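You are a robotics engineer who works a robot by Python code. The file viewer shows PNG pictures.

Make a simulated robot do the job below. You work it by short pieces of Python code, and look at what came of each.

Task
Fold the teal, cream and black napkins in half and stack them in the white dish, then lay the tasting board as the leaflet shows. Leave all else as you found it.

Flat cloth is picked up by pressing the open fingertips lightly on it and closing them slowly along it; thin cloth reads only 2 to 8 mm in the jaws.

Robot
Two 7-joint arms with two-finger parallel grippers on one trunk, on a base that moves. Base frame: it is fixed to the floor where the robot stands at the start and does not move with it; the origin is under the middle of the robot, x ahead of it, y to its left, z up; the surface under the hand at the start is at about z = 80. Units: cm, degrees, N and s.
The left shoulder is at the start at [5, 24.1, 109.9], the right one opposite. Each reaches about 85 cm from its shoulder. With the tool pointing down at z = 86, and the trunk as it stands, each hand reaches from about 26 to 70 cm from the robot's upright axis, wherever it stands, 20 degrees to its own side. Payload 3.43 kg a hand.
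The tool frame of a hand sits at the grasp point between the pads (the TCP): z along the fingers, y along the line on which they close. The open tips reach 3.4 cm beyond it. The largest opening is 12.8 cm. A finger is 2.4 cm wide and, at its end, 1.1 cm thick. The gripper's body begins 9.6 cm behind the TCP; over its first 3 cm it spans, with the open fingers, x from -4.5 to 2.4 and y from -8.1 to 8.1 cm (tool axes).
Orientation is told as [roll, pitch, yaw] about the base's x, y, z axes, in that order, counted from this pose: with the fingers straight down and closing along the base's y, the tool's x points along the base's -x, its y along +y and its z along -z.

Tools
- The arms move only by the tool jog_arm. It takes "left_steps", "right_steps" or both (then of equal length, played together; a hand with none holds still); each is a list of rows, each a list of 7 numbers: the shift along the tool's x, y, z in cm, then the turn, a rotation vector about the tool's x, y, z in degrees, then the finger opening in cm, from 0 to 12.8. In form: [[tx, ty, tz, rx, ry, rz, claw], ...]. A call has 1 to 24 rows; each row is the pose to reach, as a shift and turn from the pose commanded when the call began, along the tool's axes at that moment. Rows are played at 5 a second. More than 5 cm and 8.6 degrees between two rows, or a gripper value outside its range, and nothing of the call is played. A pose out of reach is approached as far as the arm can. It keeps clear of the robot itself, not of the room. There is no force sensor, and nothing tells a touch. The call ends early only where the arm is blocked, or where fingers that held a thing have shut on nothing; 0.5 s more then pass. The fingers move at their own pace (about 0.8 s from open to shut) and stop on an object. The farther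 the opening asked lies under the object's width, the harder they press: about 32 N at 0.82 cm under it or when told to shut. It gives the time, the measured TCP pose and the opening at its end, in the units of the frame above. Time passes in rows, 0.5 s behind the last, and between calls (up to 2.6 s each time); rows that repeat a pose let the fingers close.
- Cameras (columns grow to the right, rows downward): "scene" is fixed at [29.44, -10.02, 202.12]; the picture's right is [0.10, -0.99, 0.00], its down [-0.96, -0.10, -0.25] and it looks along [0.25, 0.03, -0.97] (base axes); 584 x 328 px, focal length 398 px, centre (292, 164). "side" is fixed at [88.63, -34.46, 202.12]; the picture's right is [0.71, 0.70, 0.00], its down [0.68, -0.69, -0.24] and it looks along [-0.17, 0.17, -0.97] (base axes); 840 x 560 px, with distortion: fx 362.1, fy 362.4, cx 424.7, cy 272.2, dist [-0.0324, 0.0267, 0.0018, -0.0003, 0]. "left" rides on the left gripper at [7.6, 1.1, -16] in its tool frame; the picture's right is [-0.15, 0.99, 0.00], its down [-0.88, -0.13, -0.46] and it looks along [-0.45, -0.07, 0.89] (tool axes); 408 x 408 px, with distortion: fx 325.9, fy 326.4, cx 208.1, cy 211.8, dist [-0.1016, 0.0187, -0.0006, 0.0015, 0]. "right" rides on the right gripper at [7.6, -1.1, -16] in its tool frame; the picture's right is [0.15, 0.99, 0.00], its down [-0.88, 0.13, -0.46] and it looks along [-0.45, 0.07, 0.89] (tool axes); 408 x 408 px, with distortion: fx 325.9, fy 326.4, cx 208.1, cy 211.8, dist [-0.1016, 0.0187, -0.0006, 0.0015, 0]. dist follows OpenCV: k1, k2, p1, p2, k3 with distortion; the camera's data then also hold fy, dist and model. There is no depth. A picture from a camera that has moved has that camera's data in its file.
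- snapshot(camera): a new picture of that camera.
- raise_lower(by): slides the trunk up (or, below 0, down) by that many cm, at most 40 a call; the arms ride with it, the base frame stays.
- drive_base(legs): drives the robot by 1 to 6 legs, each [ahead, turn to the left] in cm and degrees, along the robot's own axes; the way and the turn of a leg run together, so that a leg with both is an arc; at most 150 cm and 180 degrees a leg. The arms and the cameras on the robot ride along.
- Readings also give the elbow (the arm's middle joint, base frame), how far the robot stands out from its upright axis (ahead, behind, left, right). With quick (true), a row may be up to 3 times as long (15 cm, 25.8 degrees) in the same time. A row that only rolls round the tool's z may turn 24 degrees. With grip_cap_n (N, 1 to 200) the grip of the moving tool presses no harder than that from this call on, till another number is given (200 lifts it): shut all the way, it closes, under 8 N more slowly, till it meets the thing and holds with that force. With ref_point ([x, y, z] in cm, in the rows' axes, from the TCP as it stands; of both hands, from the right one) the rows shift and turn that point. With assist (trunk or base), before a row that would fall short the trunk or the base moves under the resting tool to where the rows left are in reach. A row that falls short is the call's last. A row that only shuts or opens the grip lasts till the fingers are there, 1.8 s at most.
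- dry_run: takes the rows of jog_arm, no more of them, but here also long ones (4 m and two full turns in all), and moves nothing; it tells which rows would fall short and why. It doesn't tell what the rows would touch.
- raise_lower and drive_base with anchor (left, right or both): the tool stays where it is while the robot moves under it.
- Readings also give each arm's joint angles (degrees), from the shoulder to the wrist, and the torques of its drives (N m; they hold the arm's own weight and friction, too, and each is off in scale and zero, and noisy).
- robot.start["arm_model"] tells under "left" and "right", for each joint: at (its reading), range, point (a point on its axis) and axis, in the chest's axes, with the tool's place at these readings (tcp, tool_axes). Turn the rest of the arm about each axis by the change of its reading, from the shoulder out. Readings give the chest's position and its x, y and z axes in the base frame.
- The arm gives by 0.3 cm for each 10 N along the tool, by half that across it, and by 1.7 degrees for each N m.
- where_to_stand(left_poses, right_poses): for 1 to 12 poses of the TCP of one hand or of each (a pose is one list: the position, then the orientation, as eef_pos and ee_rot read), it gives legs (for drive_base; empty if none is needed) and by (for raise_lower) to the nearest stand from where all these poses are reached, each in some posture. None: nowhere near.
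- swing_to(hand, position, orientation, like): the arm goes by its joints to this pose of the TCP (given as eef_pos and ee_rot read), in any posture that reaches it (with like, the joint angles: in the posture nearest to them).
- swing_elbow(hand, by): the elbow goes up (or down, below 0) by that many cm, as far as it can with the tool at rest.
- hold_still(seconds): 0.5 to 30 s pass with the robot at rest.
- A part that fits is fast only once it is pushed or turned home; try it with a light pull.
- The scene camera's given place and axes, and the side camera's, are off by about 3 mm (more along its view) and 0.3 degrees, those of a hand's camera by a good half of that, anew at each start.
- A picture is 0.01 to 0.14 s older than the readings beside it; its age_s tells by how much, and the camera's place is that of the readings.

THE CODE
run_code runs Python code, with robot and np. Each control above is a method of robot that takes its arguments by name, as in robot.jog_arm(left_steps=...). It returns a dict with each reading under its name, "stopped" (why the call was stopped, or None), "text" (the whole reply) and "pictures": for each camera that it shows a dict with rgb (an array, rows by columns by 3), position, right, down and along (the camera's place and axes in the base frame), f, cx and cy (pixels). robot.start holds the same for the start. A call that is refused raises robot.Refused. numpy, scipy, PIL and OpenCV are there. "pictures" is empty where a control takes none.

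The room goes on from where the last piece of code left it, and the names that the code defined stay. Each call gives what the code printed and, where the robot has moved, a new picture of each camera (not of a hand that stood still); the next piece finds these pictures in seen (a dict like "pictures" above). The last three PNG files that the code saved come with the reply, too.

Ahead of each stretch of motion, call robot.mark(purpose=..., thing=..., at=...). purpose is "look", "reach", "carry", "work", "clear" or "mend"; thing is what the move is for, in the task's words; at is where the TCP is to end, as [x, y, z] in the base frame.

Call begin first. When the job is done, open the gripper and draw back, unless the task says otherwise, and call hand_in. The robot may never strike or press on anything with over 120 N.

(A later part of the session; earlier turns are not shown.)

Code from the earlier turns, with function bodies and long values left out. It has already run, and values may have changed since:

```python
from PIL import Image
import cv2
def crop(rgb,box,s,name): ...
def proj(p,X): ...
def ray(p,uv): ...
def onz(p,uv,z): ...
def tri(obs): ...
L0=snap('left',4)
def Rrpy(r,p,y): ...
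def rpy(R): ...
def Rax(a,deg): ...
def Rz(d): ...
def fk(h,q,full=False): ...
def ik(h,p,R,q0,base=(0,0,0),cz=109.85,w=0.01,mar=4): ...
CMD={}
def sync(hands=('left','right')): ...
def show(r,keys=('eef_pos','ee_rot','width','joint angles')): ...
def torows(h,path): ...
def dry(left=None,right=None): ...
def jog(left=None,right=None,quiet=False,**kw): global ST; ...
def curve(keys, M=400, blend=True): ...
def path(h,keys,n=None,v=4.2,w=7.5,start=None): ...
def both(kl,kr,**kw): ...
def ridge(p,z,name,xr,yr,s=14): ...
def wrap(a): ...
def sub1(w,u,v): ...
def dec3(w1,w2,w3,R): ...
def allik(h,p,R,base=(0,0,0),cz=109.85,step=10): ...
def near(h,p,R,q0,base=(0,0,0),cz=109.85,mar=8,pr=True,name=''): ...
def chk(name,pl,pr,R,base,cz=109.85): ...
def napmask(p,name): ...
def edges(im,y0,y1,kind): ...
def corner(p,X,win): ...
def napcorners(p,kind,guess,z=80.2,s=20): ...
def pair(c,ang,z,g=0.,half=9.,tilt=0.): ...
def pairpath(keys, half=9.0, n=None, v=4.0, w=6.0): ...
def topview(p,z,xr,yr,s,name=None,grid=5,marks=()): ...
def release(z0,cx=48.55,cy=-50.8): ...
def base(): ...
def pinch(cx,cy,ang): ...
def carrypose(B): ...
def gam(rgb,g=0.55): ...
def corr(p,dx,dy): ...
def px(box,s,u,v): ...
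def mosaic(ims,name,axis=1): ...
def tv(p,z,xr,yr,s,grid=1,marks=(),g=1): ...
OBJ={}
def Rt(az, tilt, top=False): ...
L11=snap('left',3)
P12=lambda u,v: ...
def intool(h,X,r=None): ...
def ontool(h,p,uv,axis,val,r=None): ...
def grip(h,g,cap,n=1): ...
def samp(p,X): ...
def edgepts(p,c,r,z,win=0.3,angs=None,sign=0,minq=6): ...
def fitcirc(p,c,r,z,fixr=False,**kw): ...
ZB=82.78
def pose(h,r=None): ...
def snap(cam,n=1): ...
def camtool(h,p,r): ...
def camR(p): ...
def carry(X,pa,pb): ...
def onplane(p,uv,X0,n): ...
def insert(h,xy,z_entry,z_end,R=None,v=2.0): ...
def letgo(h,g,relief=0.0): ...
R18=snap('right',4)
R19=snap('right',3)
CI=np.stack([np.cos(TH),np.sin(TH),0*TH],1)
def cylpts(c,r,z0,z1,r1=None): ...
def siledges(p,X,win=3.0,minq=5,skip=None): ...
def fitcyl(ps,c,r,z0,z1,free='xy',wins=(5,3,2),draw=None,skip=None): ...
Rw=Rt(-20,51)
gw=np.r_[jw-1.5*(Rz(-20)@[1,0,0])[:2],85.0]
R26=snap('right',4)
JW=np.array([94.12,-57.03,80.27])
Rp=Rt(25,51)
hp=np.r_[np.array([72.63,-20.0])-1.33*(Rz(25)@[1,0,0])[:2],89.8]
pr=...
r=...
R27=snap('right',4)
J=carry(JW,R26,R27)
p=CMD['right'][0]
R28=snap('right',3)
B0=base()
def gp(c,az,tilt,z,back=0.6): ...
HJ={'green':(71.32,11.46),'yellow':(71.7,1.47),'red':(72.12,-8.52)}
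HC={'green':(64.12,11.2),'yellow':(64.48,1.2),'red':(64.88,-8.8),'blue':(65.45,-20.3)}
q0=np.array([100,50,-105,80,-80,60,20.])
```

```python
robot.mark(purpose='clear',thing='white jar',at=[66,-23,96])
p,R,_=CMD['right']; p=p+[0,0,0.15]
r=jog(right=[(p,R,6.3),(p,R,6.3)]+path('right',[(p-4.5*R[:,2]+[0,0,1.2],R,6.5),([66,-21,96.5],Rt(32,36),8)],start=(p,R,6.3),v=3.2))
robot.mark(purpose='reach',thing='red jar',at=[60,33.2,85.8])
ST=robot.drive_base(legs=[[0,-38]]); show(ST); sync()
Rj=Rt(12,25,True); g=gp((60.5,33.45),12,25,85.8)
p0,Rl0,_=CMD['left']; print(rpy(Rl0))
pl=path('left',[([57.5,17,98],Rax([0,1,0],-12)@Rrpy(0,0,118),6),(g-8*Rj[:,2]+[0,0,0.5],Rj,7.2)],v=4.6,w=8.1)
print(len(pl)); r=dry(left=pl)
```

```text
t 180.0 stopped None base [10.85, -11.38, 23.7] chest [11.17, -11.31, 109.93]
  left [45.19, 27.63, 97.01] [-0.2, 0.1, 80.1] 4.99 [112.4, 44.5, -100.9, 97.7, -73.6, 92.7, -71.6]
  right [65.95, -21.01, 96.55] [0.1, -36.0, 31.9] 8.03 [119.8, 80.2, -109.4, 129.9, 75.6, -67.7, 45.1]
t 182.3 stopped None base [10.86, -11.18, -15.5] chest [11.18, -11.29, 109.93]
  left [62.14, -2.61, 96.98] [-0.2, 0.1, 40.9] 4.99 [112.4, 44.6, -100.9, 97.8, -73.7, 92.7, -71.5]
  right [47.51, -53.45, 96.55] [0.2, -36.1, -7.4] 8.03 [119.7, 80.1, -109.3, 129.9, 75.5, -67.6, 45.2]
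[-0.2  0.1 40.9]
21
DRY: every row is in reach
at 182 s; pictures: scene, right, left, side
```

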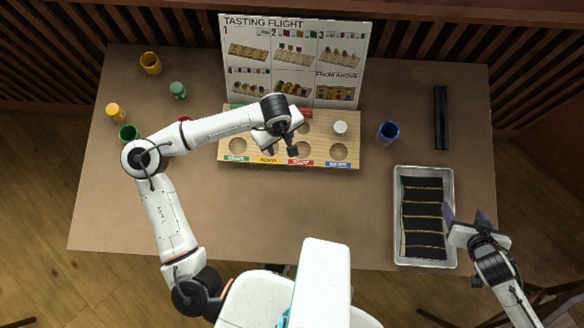

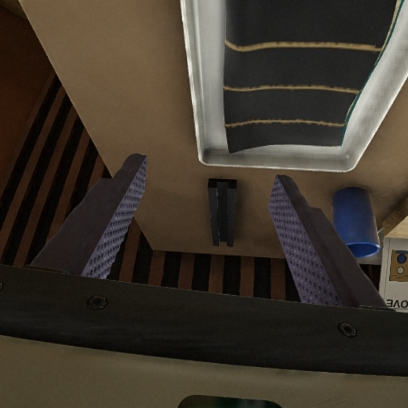

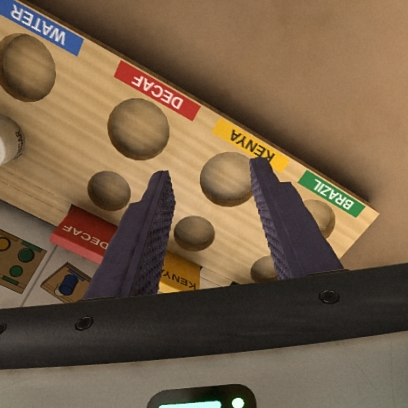

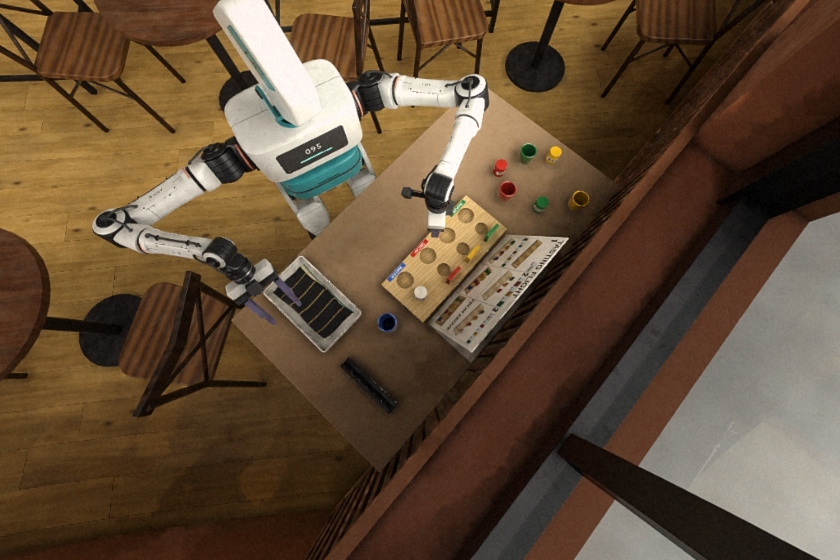

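```python
L12=snap('left',4); R29=snap('right',4)
for z in (82.6,82.8):
    print(z,[fitcirc(L12,c,r,z,sign=1).tolist() for c,r in ((HJ['red'],2.23),(HJ['yellow'],2.23),(HC['red'],2.93),(HC['yellow'],2.93),(HC['blue'],2.93))])
r=jog(left=pl); print(r['left_elbow'])
L13=snap('left',4)
w=fitcyl([L13],(60.5,33.45),2.05,80.1,86,'xy',draw='a.png'); print(fitcirc(L13,(60.5,33.45),2.03,86.0))
```

```text
82.6 [[72.21, -8.36, 2.25, 60.0], [71.8, 1.64, 2.24, 59.0], [65.01, -8.65, 2.94, 60.0], [64.6, 1.35, 2.93, 48.0], [65.48, -20.16, 2.94, 44.0]]
82.8 [[72.1, -8.35, 2.23, 60.0], [71.69, 1.59, 2.23, 59.0], [64.94, -8.64, 2.92, 60.0], [64.54, 1.3, 2.92, 48.0], [65.42, -20.06, 2.92, 44.0]]
t 187.0 stopped None base [10.86, -11.18, -15.5] chest [11.17, -11.31, 109.87]
  left [56.58, 32.63, 93.52] [-0.1, 24.8, -167.8] 7.22 [123.5, 115.1, -102.1, 124.5, -106.2, 93.1, 34.9]
  right [47.48, -53.49, 96.55] [0.2, -36.1, -7.4] 8.03 [119.7, 80.1, -109.2, 129.9, 75.6, -67.7, 45.2]
[21.3, 40.9, 103.2]
{'x': 60.38, 'y': 33.37, 'r': 2.05, 'b': 80.1, 't': 86.0} inliers 78 of 89
[60.43 33.36  1.99 50.  ]
at 187 s; pictures: scene, left, side, a.png
```

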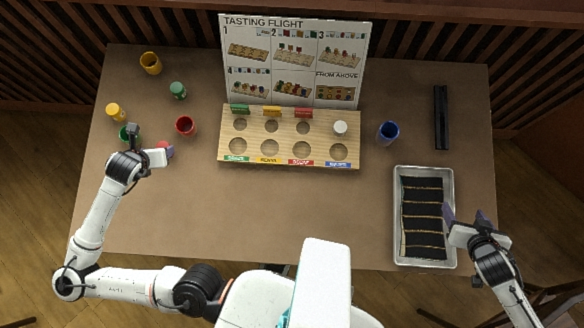

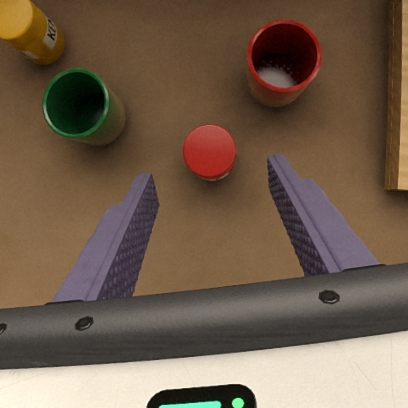

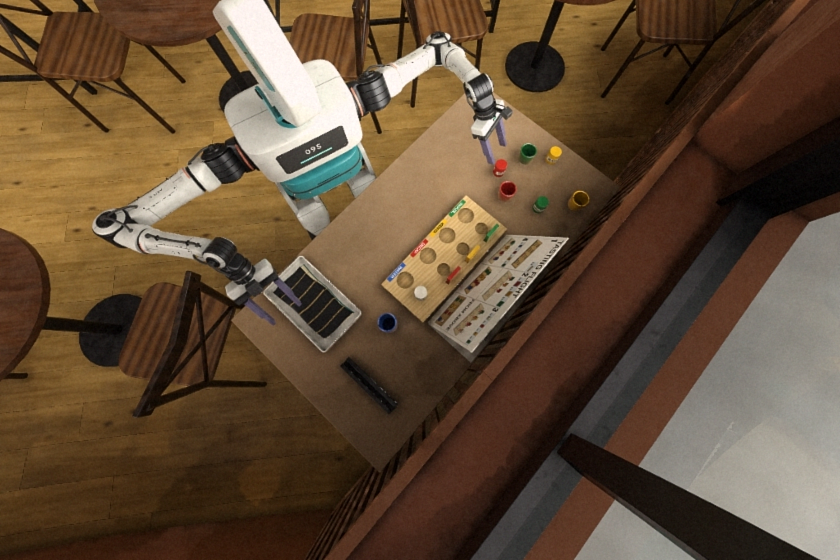

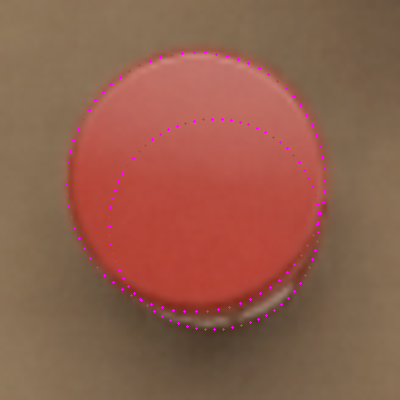

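```python
def grasp(h,g,R,op,cap=15):
    return jog(**{h:path(h,[(g-2.5*R[:,2],R,op+0.3),(g,R,op)],v=2.4)+[(g,R,0)]},grip_cap_n=cap)
def overlay(p,circs,name,box=(60,0,360,300),s=3.5):
    im=np.array(Image.fromarray(gam(p['rgb'],0.8)).crop(box).resize((int((box[2]-box[0])*s),int((box[3]-box[1])*s)),Image.BICUBIC))
    for c,r,z in circs:
        for u in proj(p,np.array([c[0],c[1],z])+r*CI): cv2.circle(im,(int((u[0]+0.5-box[0])*s),int((u[1]+0.5-box[1])*s)),1,(255,0,255),-1)
    Image.fromarray(im).save(name)
g=gp((60.42,33.4),12,25,85.8)
r=grasp('left',g,Rj,6.3)
L14=snap('left',4); c=fitcirc(L14,(60.4,33.36),2.03,86.0); print(c, 'tcp',CMD['left'][0]); overlay(L14,[(c,c[2],86.0)],'a.png')
```

```text
t 190.2 stopped None base [10.86, -11.18, -15.5] chest [11.17, -11.31, 109.96]
  left [59.84, 33.27, 85.79] [-0.1, 25.1, -167.8] 4.1 [120.4, 113.3, -116.6, 118.8, -114.0, 76.6, 36.2]
  right [47.49, -53.49, 96.54] [0.2, -36.1, -7.4] 8.03 [119.6, 80.1, -109.3, 129.9, 75.5, -67.6, 45.2]
[60.49 33.21  2.   48.  ] tcp [59.83311144 33.27525299 85.8       ]
at 190 s; pictures: scene, left, side, a.png
```

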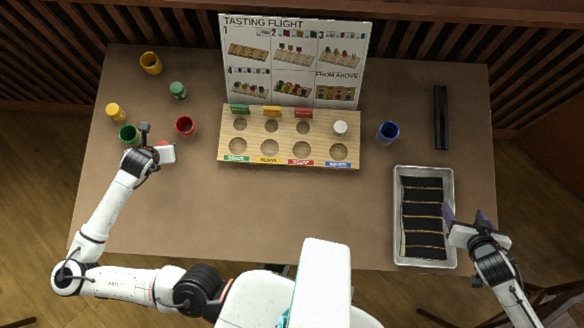

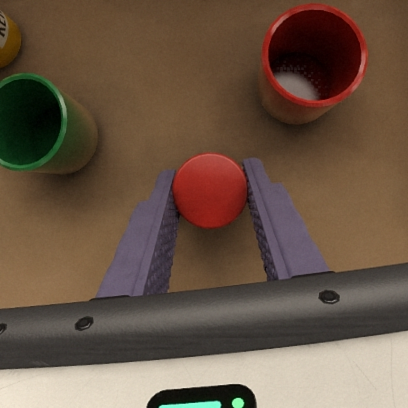

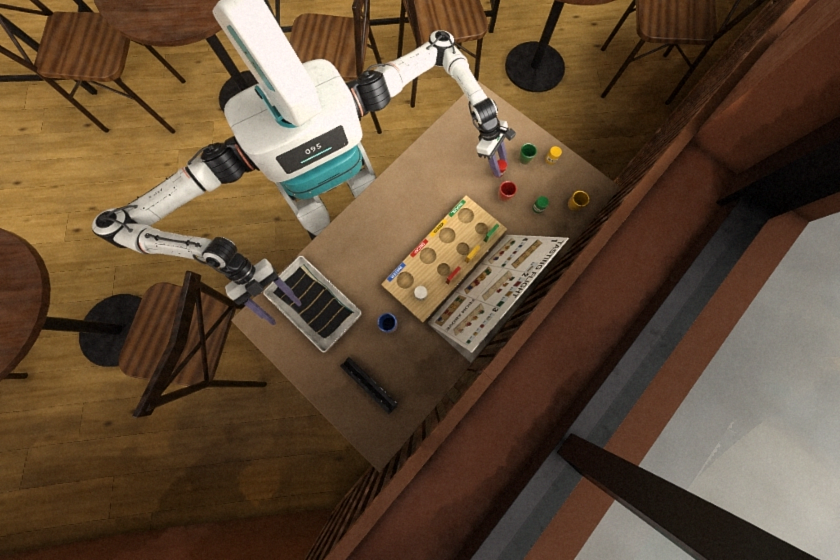

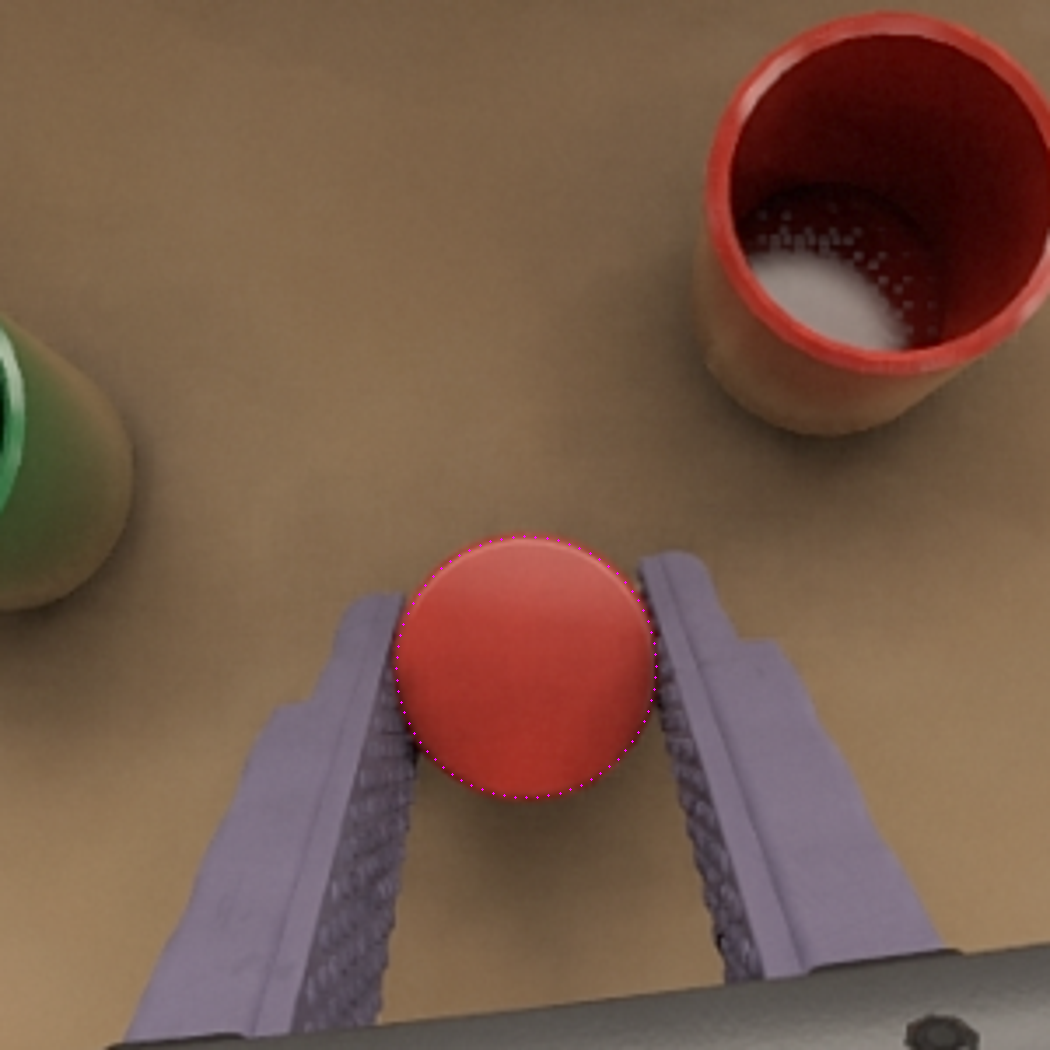

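```python
ANG=2.3; U=(Rz(ANG)@[1,0,0])[:2]; V=(Rz(ANG)@[0,1,0])[:2]
LOC={'cgreen':(0,20),'cyellow':(0,10),'cred':(0,0),'cblue':(0,-11.5),'jgreen':(7.2,20),'jyellow':(7.2,10),'jred':(7.2,0),'jwhite':(7.2,-11.5)}
O=np.array([64.9,-8.75])
def hole(n,O=O): return O+LOC[n][0]*U+LOC[n][1]*V
def boardfix(p,names,z=82.75):
    ds=[]
    for n in names:
        c=fitcirc(p,hole(n),2.93 if n[0]=='c' else 2.23,z,sign=1,fixr=True,win=0.4)
        if c is not None: print('  ',n,c,(c[:2]-hole(n)).round(2))
        if c is not None and c[3]>=18: ds.append(c[:2]-hole(n))
    return np.mean(ds,0)
JT=np.array([c[0],c[1],86.0]); JB=np.array([c[0],c[1],80.0]); Lg=L14
robot.mark(purpose='carry',thing='red jar',at=[71.5,-8.4,87])
Rp=Rt(-5,25,True); hp=gp(hole('jred'),-5,25,90.6)
pl=path('left',[(g+[0,-0.3,3.5],Rj,0),([61,22,93],Rt(8,25,True),0),([69,-3.5,93],Rt(-4,25,True),0),(hp,Rp,0)],v=4.4)
print(len(pl)); r=dry(left=pl)
if 'every row' in r['text']: r=jog(left=pl)
L15=snap('left',4); d=boardfix(L15,['cred','jyellow','cyellow','cblue']); jt=carry(JT,Lg,L15); jb=carry(JB,Lg,L15)
print('jar top',jt.round(2),'seen',fitcirc(L15,jt,2.0,jt[2]),'foot',jb.round(2),'hole',(hole('jred')+d).round(2))
overlay(L15,[(hole(n)+d,2.93 if n[0]=='c' else 2.23,82.75) for n in LOC]+[(jt,2.0,jt[2])],'a.png',box=(0,0,408,310),s=2.8)
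```

```text
13
DRY: every row is in reach
t 193.3 stopped None base [10.85, -11.18, -15.5] chest [11.17, -11.31, 109.98]
  left [71.49, -8.51, 90.56] [0.2, 24.9, 175.2] 4.1 [108.3, 36.1, -111.1, 97.6, -100.9, 70.2, 74.8]
  right [47.49, -53.48, 96.54] [0.1, -36.1, -7.4] 8.03 [119.6, 80.1, -109.3, 129.9, 75.4, -67.6, 45.2]
   cred [64.94 -8.96  2.93 25.  ] [ 0.04 -0.21]
   jyellow [71.71  1.28  2.23 53.  ] [ 0.02 -0.25]
   cyellow [64.41  1.14  2.93  9.  ] [-0.09 -0.1 ]
   cblue [ 65.42 -20.4    2.93  31.  ] [ 0.06 -0.16]
jar top [72.11 -8.78 90.76] seen [72.1  -8.79  2.04 47.  ] foot [72.09 -8.8  84.76] hole [72.13 -8.67]
at 193 s; pictures: scene, left, side, a.png
```

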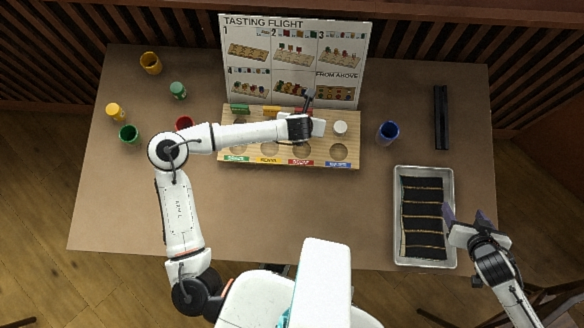

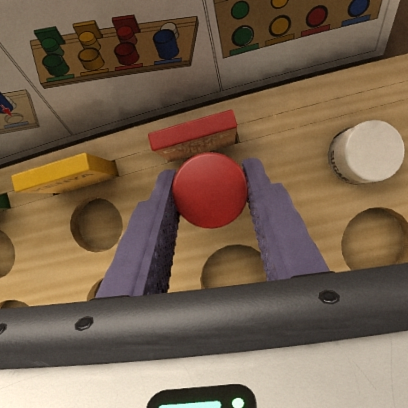

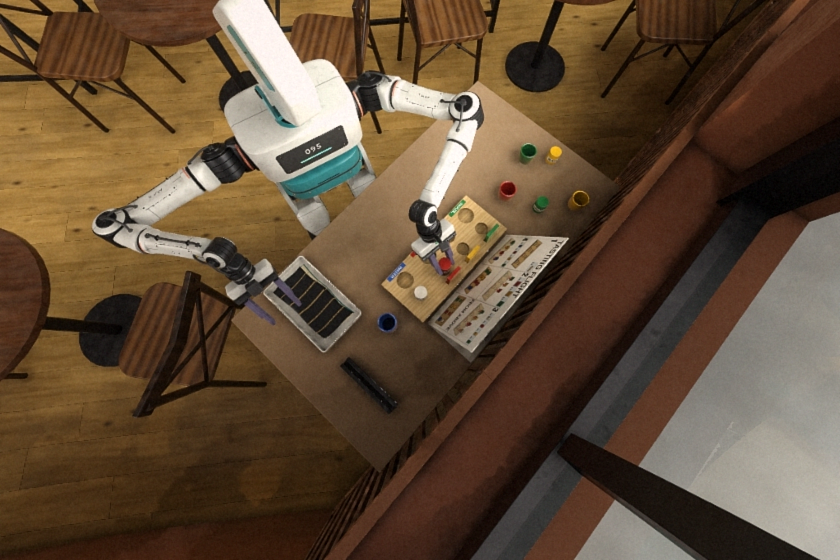

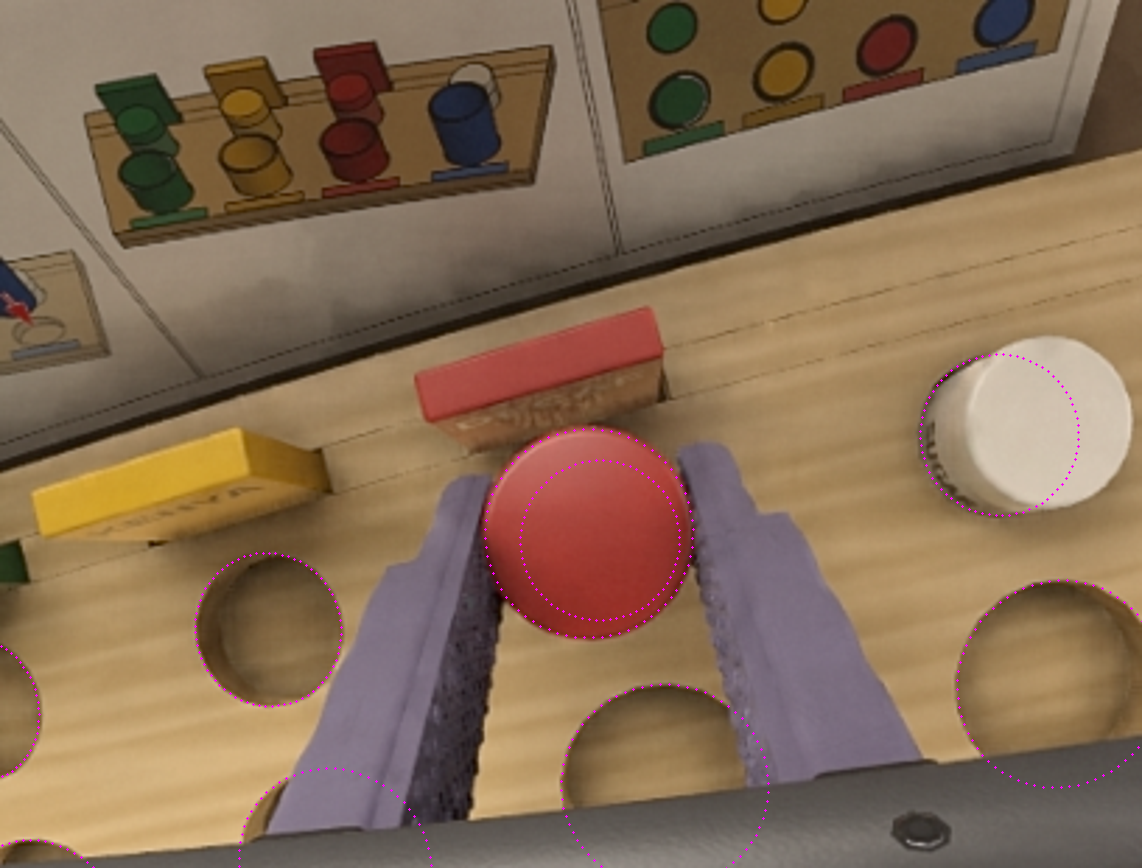

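```python
p=CMD['left'][0]; e=hole('jred')+d-jb[:2]
ok=insert('left',p[:2]+e,88.55,86.88)
def leave(h,op,thing,up=7,relief=0.15):
    p,R,_=CMD[h]; p=p+[0,0,relief]; robot.mark(purpose='clear',thing=thing,at=[float(x) for x in p-up*R[:,2]])
    return jog(**{h:[(p,R,op),(p,R,op)]+path(h,[(p-up*R[:,2],R,op+0.3)],start=(p,R,op),v=3.2)},quiet=True)
def reach(h,keys,thing,at):
    robot.mark(purpose='reach',thing=thing,at=[float(x) for x in at])
    pa=path(h,keys,v=4.6,w=8); r=dry(**{h:pa[:24]})
    assert 'every row' in r['text']
    r=jog(**{h:pa}); print(r[h+'_elbow']); return r
if ok:
    L=snap('left',2); overlay(L,[],'b.png',box=(0,0,408,310),s=2)
    leave('left',6.0,'red jar')
    Rj=Rt(26,25,True); g=gp((71.2,51.25),26,25,85.8)
    reach('left',[([66,22,96],Rt(12,25,True),6.6),(g-8*Rj[:,2]+[0,0,0.5],Rj,7)],'yellow jar',g)
    L16=snap('left',4); c=fitcirc(L16,(71.2,51.1),2.03,86.0,win=0.45); print(c); overlay(L16,[(c,c[2],86.0)],'a.png',s=2.5)
```

```text
entry [71.56, -8.27, 87.97] dz -0.03 4.1
end [71.57, -8.33, 86.99] dz 0.11 4.1
DRY: every row is in reach
t 200.3 stopped None base [10.85, -11.18, -15.5] chest [11.16, -11.3, 109.95]
  left [67.54, 49.52, 93.55] [0.3, 25.0, -154.1] 6.9 [125.4, 97.1, -110.4, 76.8, -106.2, 80.0, 20.7]
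  right [47.48, -53.48, 96.55] [0.2, -36.1, -7.4] 8.03 [119.6, 80.1, -109.3, 129.9, 75.5, -67.6, 45.2]
[29.6, 40.8, 108.2]
[71.05 51.24  2.04 54.  ]
at 200 s; pictures: scene, left, side, b.png, a.png
```

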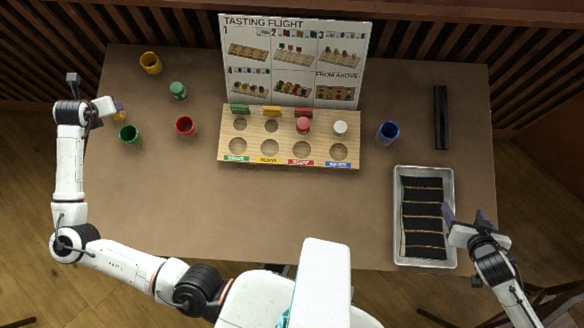

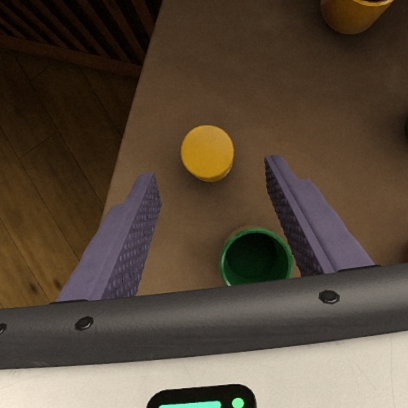

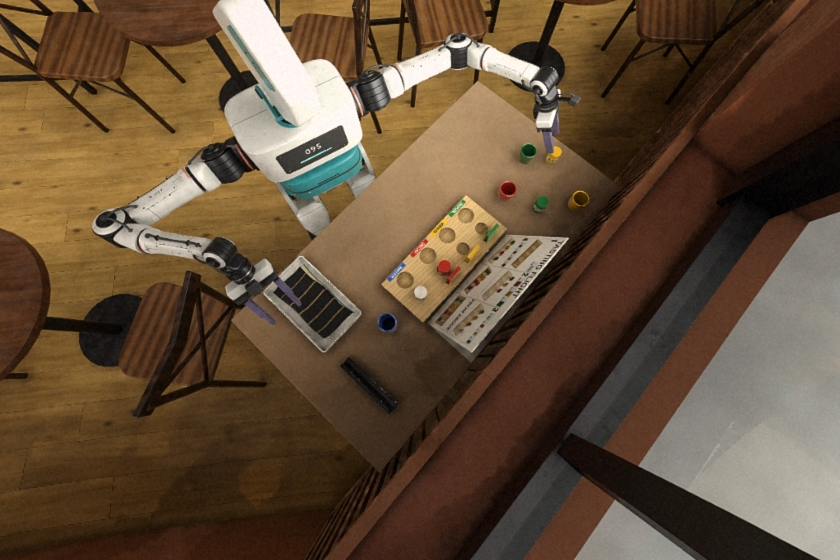

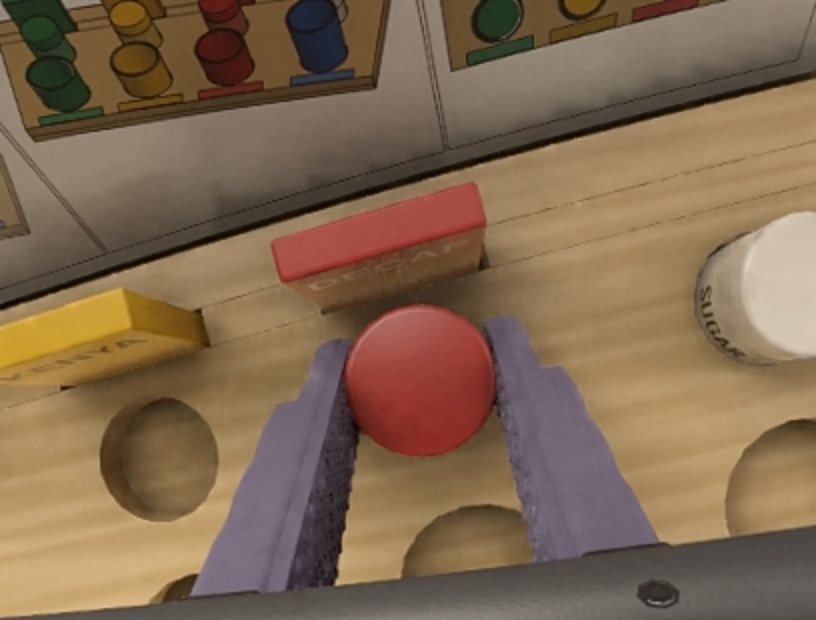

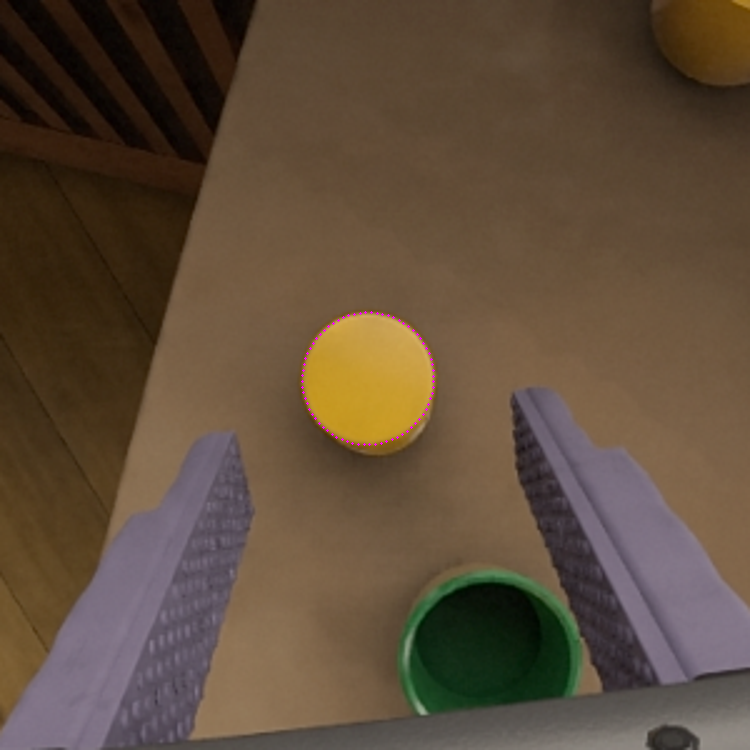

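```python
def truec(c,az): return np.array(c[:2])+0.2*(Rz(az)@[0,1,0])[:2]
def bring(h,keys,thing,at):
    robot.mark(purpose='carry',thing=thing,at=[float(x) for x in at])
    pa=path(h,keys,v=4.4,w=7.5); r=dry(**{h:pa[:24]})
    assert 'every row' in r['text']
    return jog(**{h:pa})
g=gp(truec(c,26),26,25,85.8)
r=grasp('left',g,Rj,6.3); assert 3.9<r['left_width']<4.3
Lg=snap('left',4); c=fitcirc(Lg,c,2.03,86.0); print(c); JT=np.array([c[0],c[1],86.0]); JB=np.array([c[0],c[1],80.0])
Rp=Rt(-3,25,True); hp=gp(hole('jyellow')+[0,0.1],-3,25,90.6)
bring('left',[(g+[0,0,4.5],Rj,0),([69.5,45,94.3],Rt(22,25,True),0),([68,22,94.5],Rt(8,25,True),0),([69.8,4.5,93.3],Rt(-2,25,True),0),(hp,Rp,0)],'yellow jar',[hp[0],hp[1],87])
L=snap('left',4); d=boardfix(L,['cred','jgreen','cyellow','cgreen']); jt=carry(JT,Lg,L); jb=carry(JB,Lg,L)
print('jar top',jt.round(2),'seen',fitcirc(L,jt,2.0,jt[2]),'foot',jb.round(2),'hole',(hole('jyellow')+d).round(2))
overlay(L,[(hole(n)+d,2.93 if n[0]=='c' else 2.23,82.75) for n in LOC]+[(jt,2.0,jt[2])],'a.png',box=(0,0,408,310),s=2.5)
```

```text
t 203.4 stopped None base [10.86, -11.18, -15.5] chest [11.18, -11.31, 109.95]
  left [70.46, 51.17, 85.84] [-0.3, 25.1, -154.3] 4.1 [115.3, 90.8, -120.2, 66.2, -96.6, 61.6, 19.1]
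  right [47.49, -53.49, 96.54] [0.2, -36.1, -7.4] 8.03 [119.6, 80.1, -109.3, 129.9, 75.5, -67.6, 45.2]
[71.07 51.28  2.03 59.  ]
DRY: every row is in reach
t 207.1 stopped None base [10.85, -11.18, -15.5] chest [11.18, -11.31, 109.97]
  left [71.14, 1.59, 90.56] [0.1, 24.9, 176.9] 4.1 [113.1, 52.6, -115.9, 106.5, -102.1, 68.8, 68.6]
  right [47.49, -53.49, 96.53] [0.2, -36.1, -7.4] 8.03 [119.6, 80.1, -109.3, 129.9, 75.4, -67.6, 45.2]
   cred [64.95 -8.9   2.93 36.  ] [ 0.05 -0.15]
   jgreen [71.32 11.27  2.23 54.  ] [ 0.03 -0.25]
   cyellow [64.55  1.03  2.93 26.  ] [ 0.05 -0.21]
   cgreen [64.12 11.01  2.93 14.  ] [ 0.02 -0.22]
jar top [71.73  1.35 90.71] seen [71.75  1.36  2.02 56.  ] foot [71.71  1.31 84.71] hole [71.74  1.33]
at 207 s; pictures: scene, left, side, a.png
```

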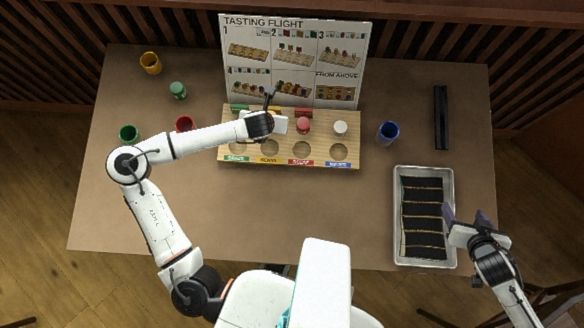

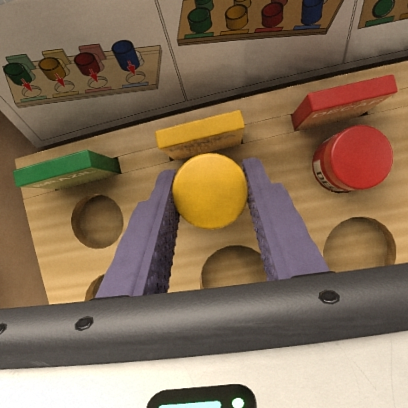

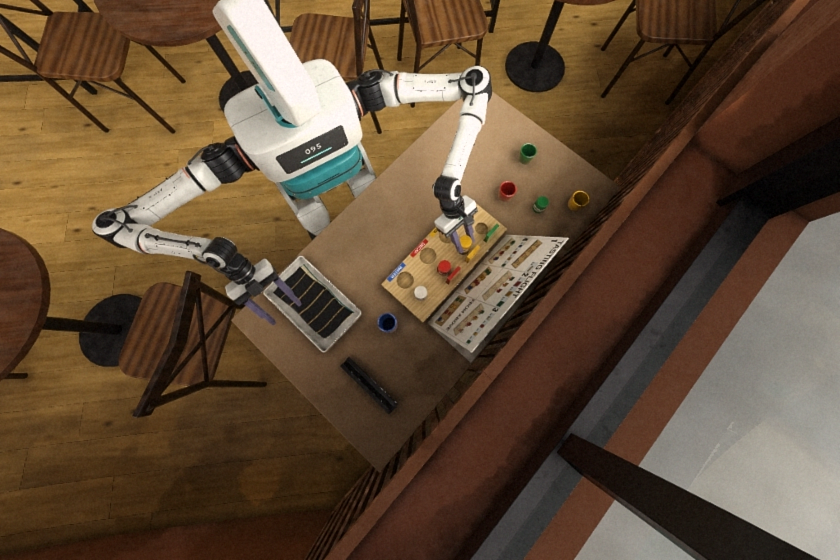

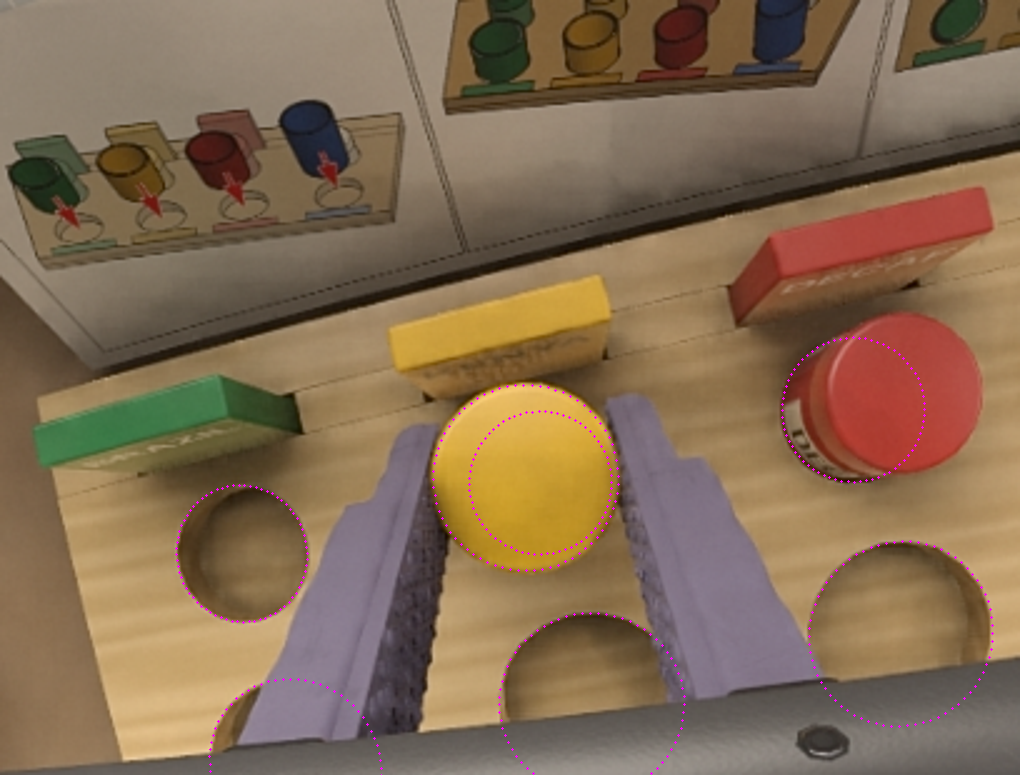

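```python
p=CMD['left'][0]; e=hole('jyellow')+d-jb[:2]
ok=insert('left',p[:2]+e,88.58,86.9)
if ok:
    leave('left',6.0,'yellow jar')
    Rj=Rt(15,25,True); g=gp((80.4,32.6),15,25,85.8)
    reach('left',[([70,20,95.5],Rt(8,25,True),6.6),(g-8*Rj[:,2]+[0,0,0.5],Rj,7)],'green jar',g)
    L17=snap('left',4); c=fitcirc(L17,(80.4,32.45),2.03,86.0,win=0.45); print(c); overlay(L17,[(c,c[2],86.0)],'a.png',s=2.5)
```

```text
entry [71.14, 1.65, 87.99] dz -0.04 4.1
end [71.16, 1.67, 87.06] dz 0.16 4.1
DRY: every row is in reach
t 213.3 stopped None base [10.85, -11.18, -15.5] chest [11.17, -11.31, 109.98]
  left [76.57, 31.58, 93.55] [0.3, 25.0, -165.2] 6.9 [120.5, 77.3, -118.4, 82.8, -98.2, 71.6, 36.3]
  right [47.49, -53.49, 96.55] [0.2, -36.1, -7.4] 8.03 [119.6, 80.1, -109.3, 129.9, 75.4, -67.6, 45.2]
[38.0, 37.3, 113.5]
[80.27 32.62  2.04 41.  ]
at 213 s; pictures: scene, left, side, a.png
```

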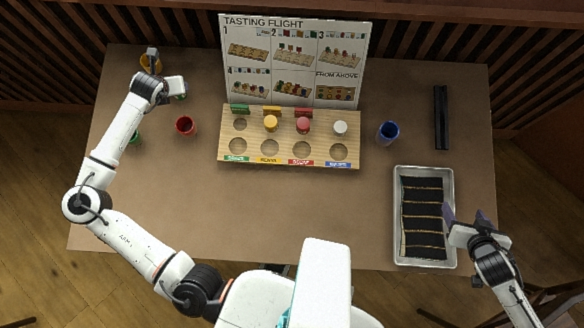

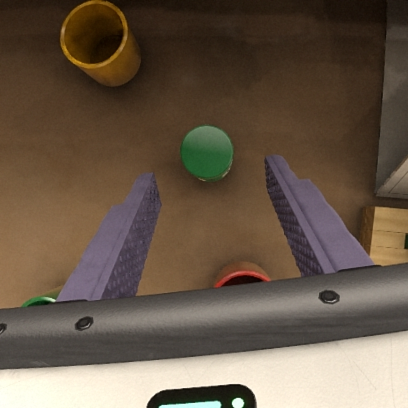

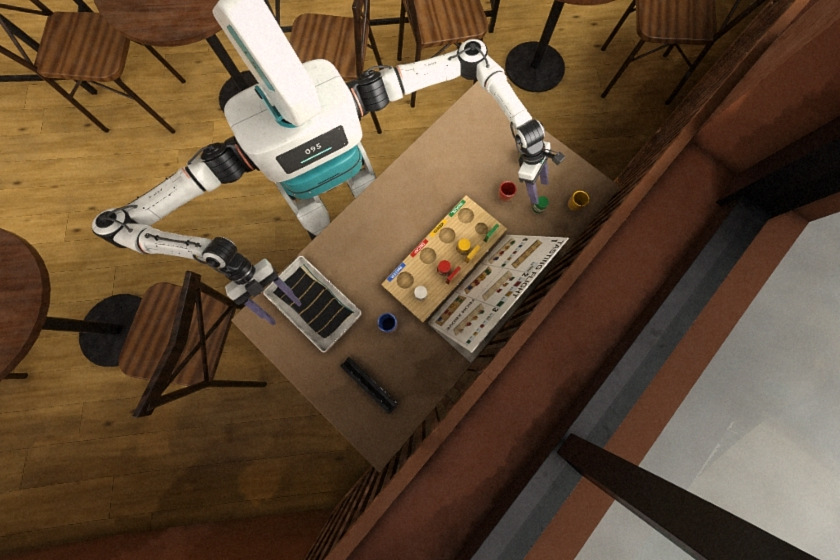

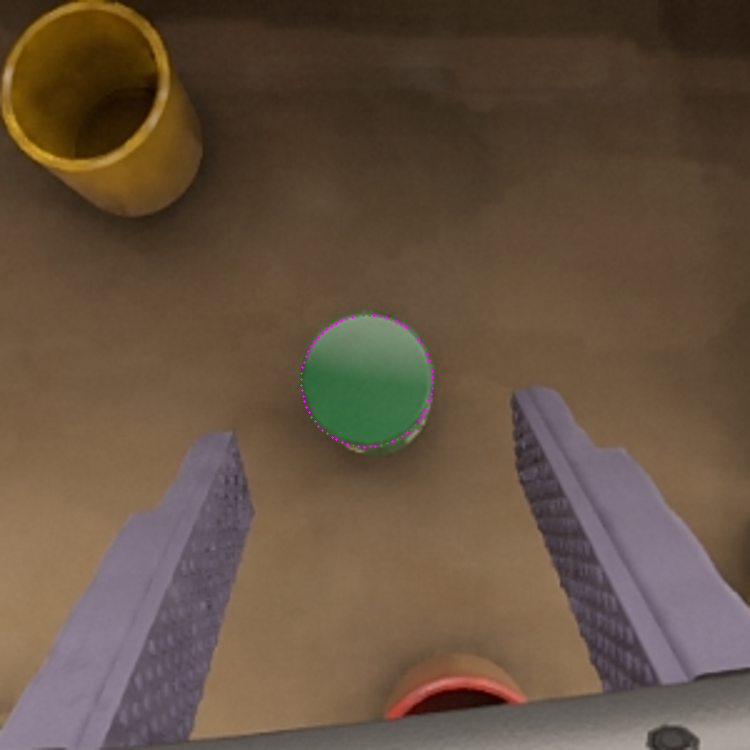

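```python
g=gp(truec(c,15)+[0.03,0],15,25,85.8)
r=grasp('left',g,Rj,6.3); assert 3.9<r['left_width']<4.3
Lg=snap('left',4); c=fitcirc(Lg,c,2.03,86.0); print(c); JT=np.array([c[0],c[1],86.0]); JB=np.array([c[0],c[1],80.0])
Rp=Rt(2,25,True); hp=gp(hole('jgreen')+[0,0.05],2,25,90.6)
bring('left',[(g+[-0.3,-0.2,4.5],Rj,0),([75.5,28.5,94.3],Rt(12,25,True),0),([70.3,18,94.2],Rt(4,25,True),0),(hp,Rp,0)],'green jar',[hp[0],hp[1],87])
L=snap('left',4); d=boardfix(L,['cyellow','cgreen','cred']); jt=carry(JT,Lg,L); jb=carry(JB,Lg,L)
print('jar top',jt.round(2),'seen',fitcirc(L,jt,2.0,jt[2]),'foot',jb.round(2),'hole',(hole('jgreen')+d).round(2))
overlay(L,[(hole(n)+d,2.93 if n[0]=='c' else 2.23,82.75) for n in LOC]+[(jt,2.0,jt[2])],'a.png',box=(0,0,408,310),s=2.5)
```

```text
t 216.4 stopped None base [10.86, -11.18, -15.5] chest [11.18, -11.31, 109.98]
  left [79.71, 32.63, 85.79] [0.2, 24.8, -164.8] 4.1 [107.7, 71.5, -120.0, 72.4, -94.4, 57.9, 34.4]
  right [47.49, -53.49, 96.54] [0.2, -36.1, -7.4] 8.03 [119.6, 80.1, -109.3, 129.9, 75.4, -67.6, 45.2]
[80.34 32.63  2.01 46.  ]
DRY: every row is in reach
t 218.7 stopped None base [10.85, -11.18, -15.5] chest [11.18, -11.3, 109.94]
  left [70.72, 11.53, 90.57] [0.1, 25.0, -177.9] 4.1 [117.7, 67.7, -119.6, 109.8, -103.6, 70.1, 61.7]
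  right [47.49, -53.47, 96.55] [0.1, -36.1, -7.4] 8.03 [119.7, 80.1, -109.3, 129.9, 75.5, -67.6, 45.2]
   cyellow [64.55  1.11  2.93 26.  ] [ 0.05 -0.13]
   cgreen [64.14 11.05  2.93 33.  ] [ 0.04 -0.18]
jar top [71.36 11.35 90.76] seen [71.38 11.34  2.04 42.  ] foot [71.37 11.35 84.76] hole [71.34 11.36]
at 219 s; pictures: scene, left, side, a.png
```

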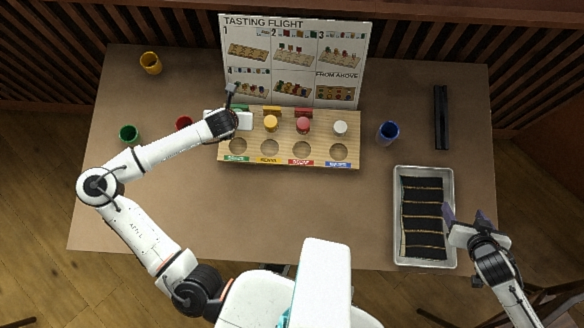

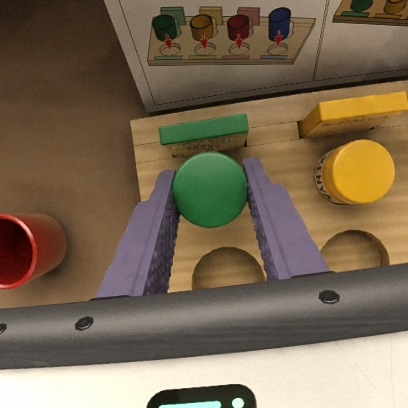

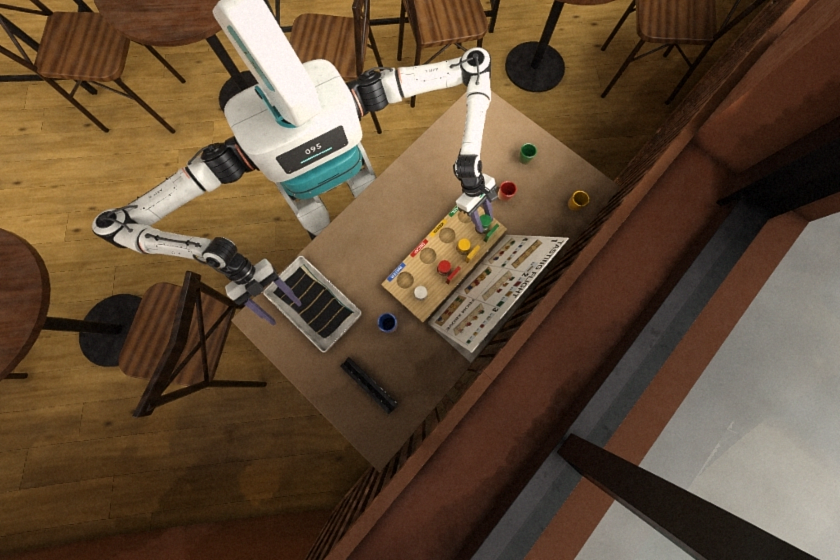

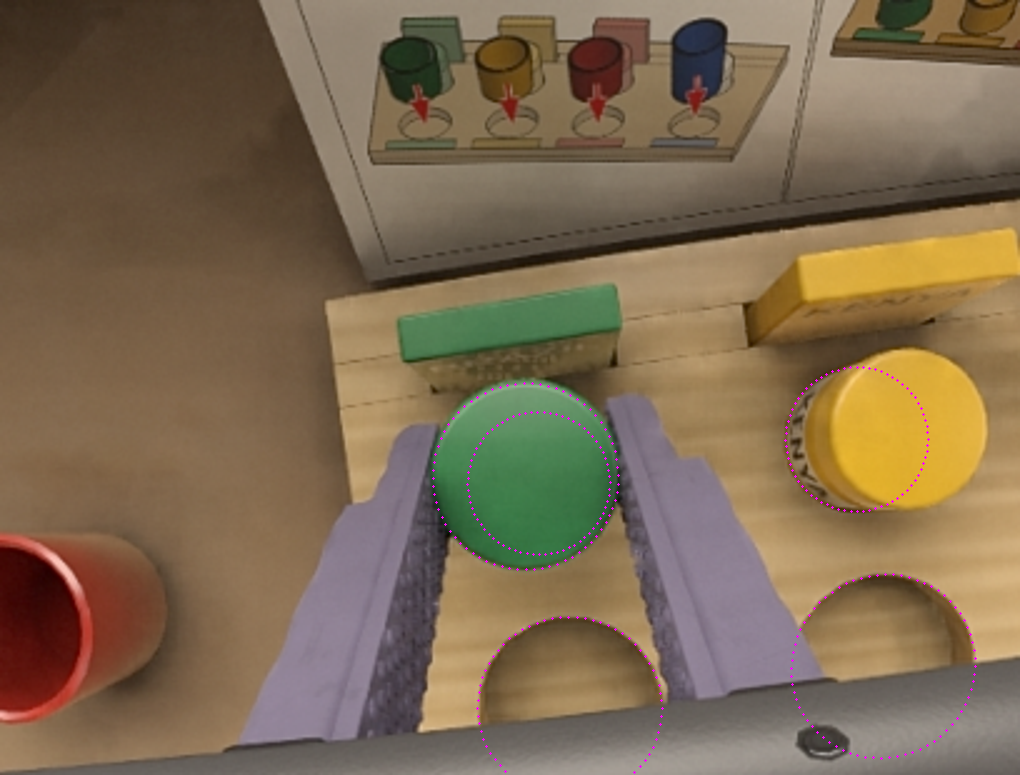

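```python
p=CMD['left'][0]; e=hole('jgreen')+d-jb[:2]
ok=insert('left',p[:2]+e,88.55,86.88)
cy=fitcirc(L17,(89.3,42.9),2.75,85.9,win=0.4,sign=-1); print('yellow cup',cy)
if ok:
    leave('left',6.0,'green jar')
    Rc=Rt(25,46,True); g=gp((89.25,43.15),25,46,85.3,1.2)
    reach('left',[([73,28,95.5],Rt(15,37,True),7.5),(g-8*Rc[:,2]+[0,0,1.5],Rc,8.8)],'yellow cup',g)
    L18=snap('left',4); w=fitcyl([L18,L17],(89.25,43),2.75,80.1,85.9,'xyrt',draw='b.png'); c=fitcirc(L18,(w['x'],w['y']),2.72,85.9,win=0.3,sign=-1); print(c); overlay(L18,[(c,c[2],85.9)],'a.png',s=2.5)
```

```text
entry [70.68, 11.53, 88.05] dz 0.05 4.1
end [70.71, 11.52, 87.0] dz 0.12 4.1
yellow cup [88.9  43.03  2.87 50.  ]
DRY: every row is in reach
t 224.8 stopped None base [10.85, -11.18, -15.5] chest [11.17, -11.3, 109.94]
  left [82.98, 40.26, 92.43] [0.0, 46.0, -155.3] 8.81 [115.7, 77.9, -124.2, 76.3, -117.7, 48.5, 52.2]
  right [47.49, -53.49, 96.56] [0.2, -36.1, -7.4] 8.03 [118.9, 80.2, -108.5, 129.9, 75.4, -67.8, 45.2]
[38.0, 37.4, 112.5]
{'x': 89.44, 'y': 43.48, 'r': 2.9, 'b': 80.1, 't': 85.12} inliers 104 of 160
[89.03 43.18  2.89 59.  ]
at 225 s; pictures: scene, left, side, b.png, a.png
```

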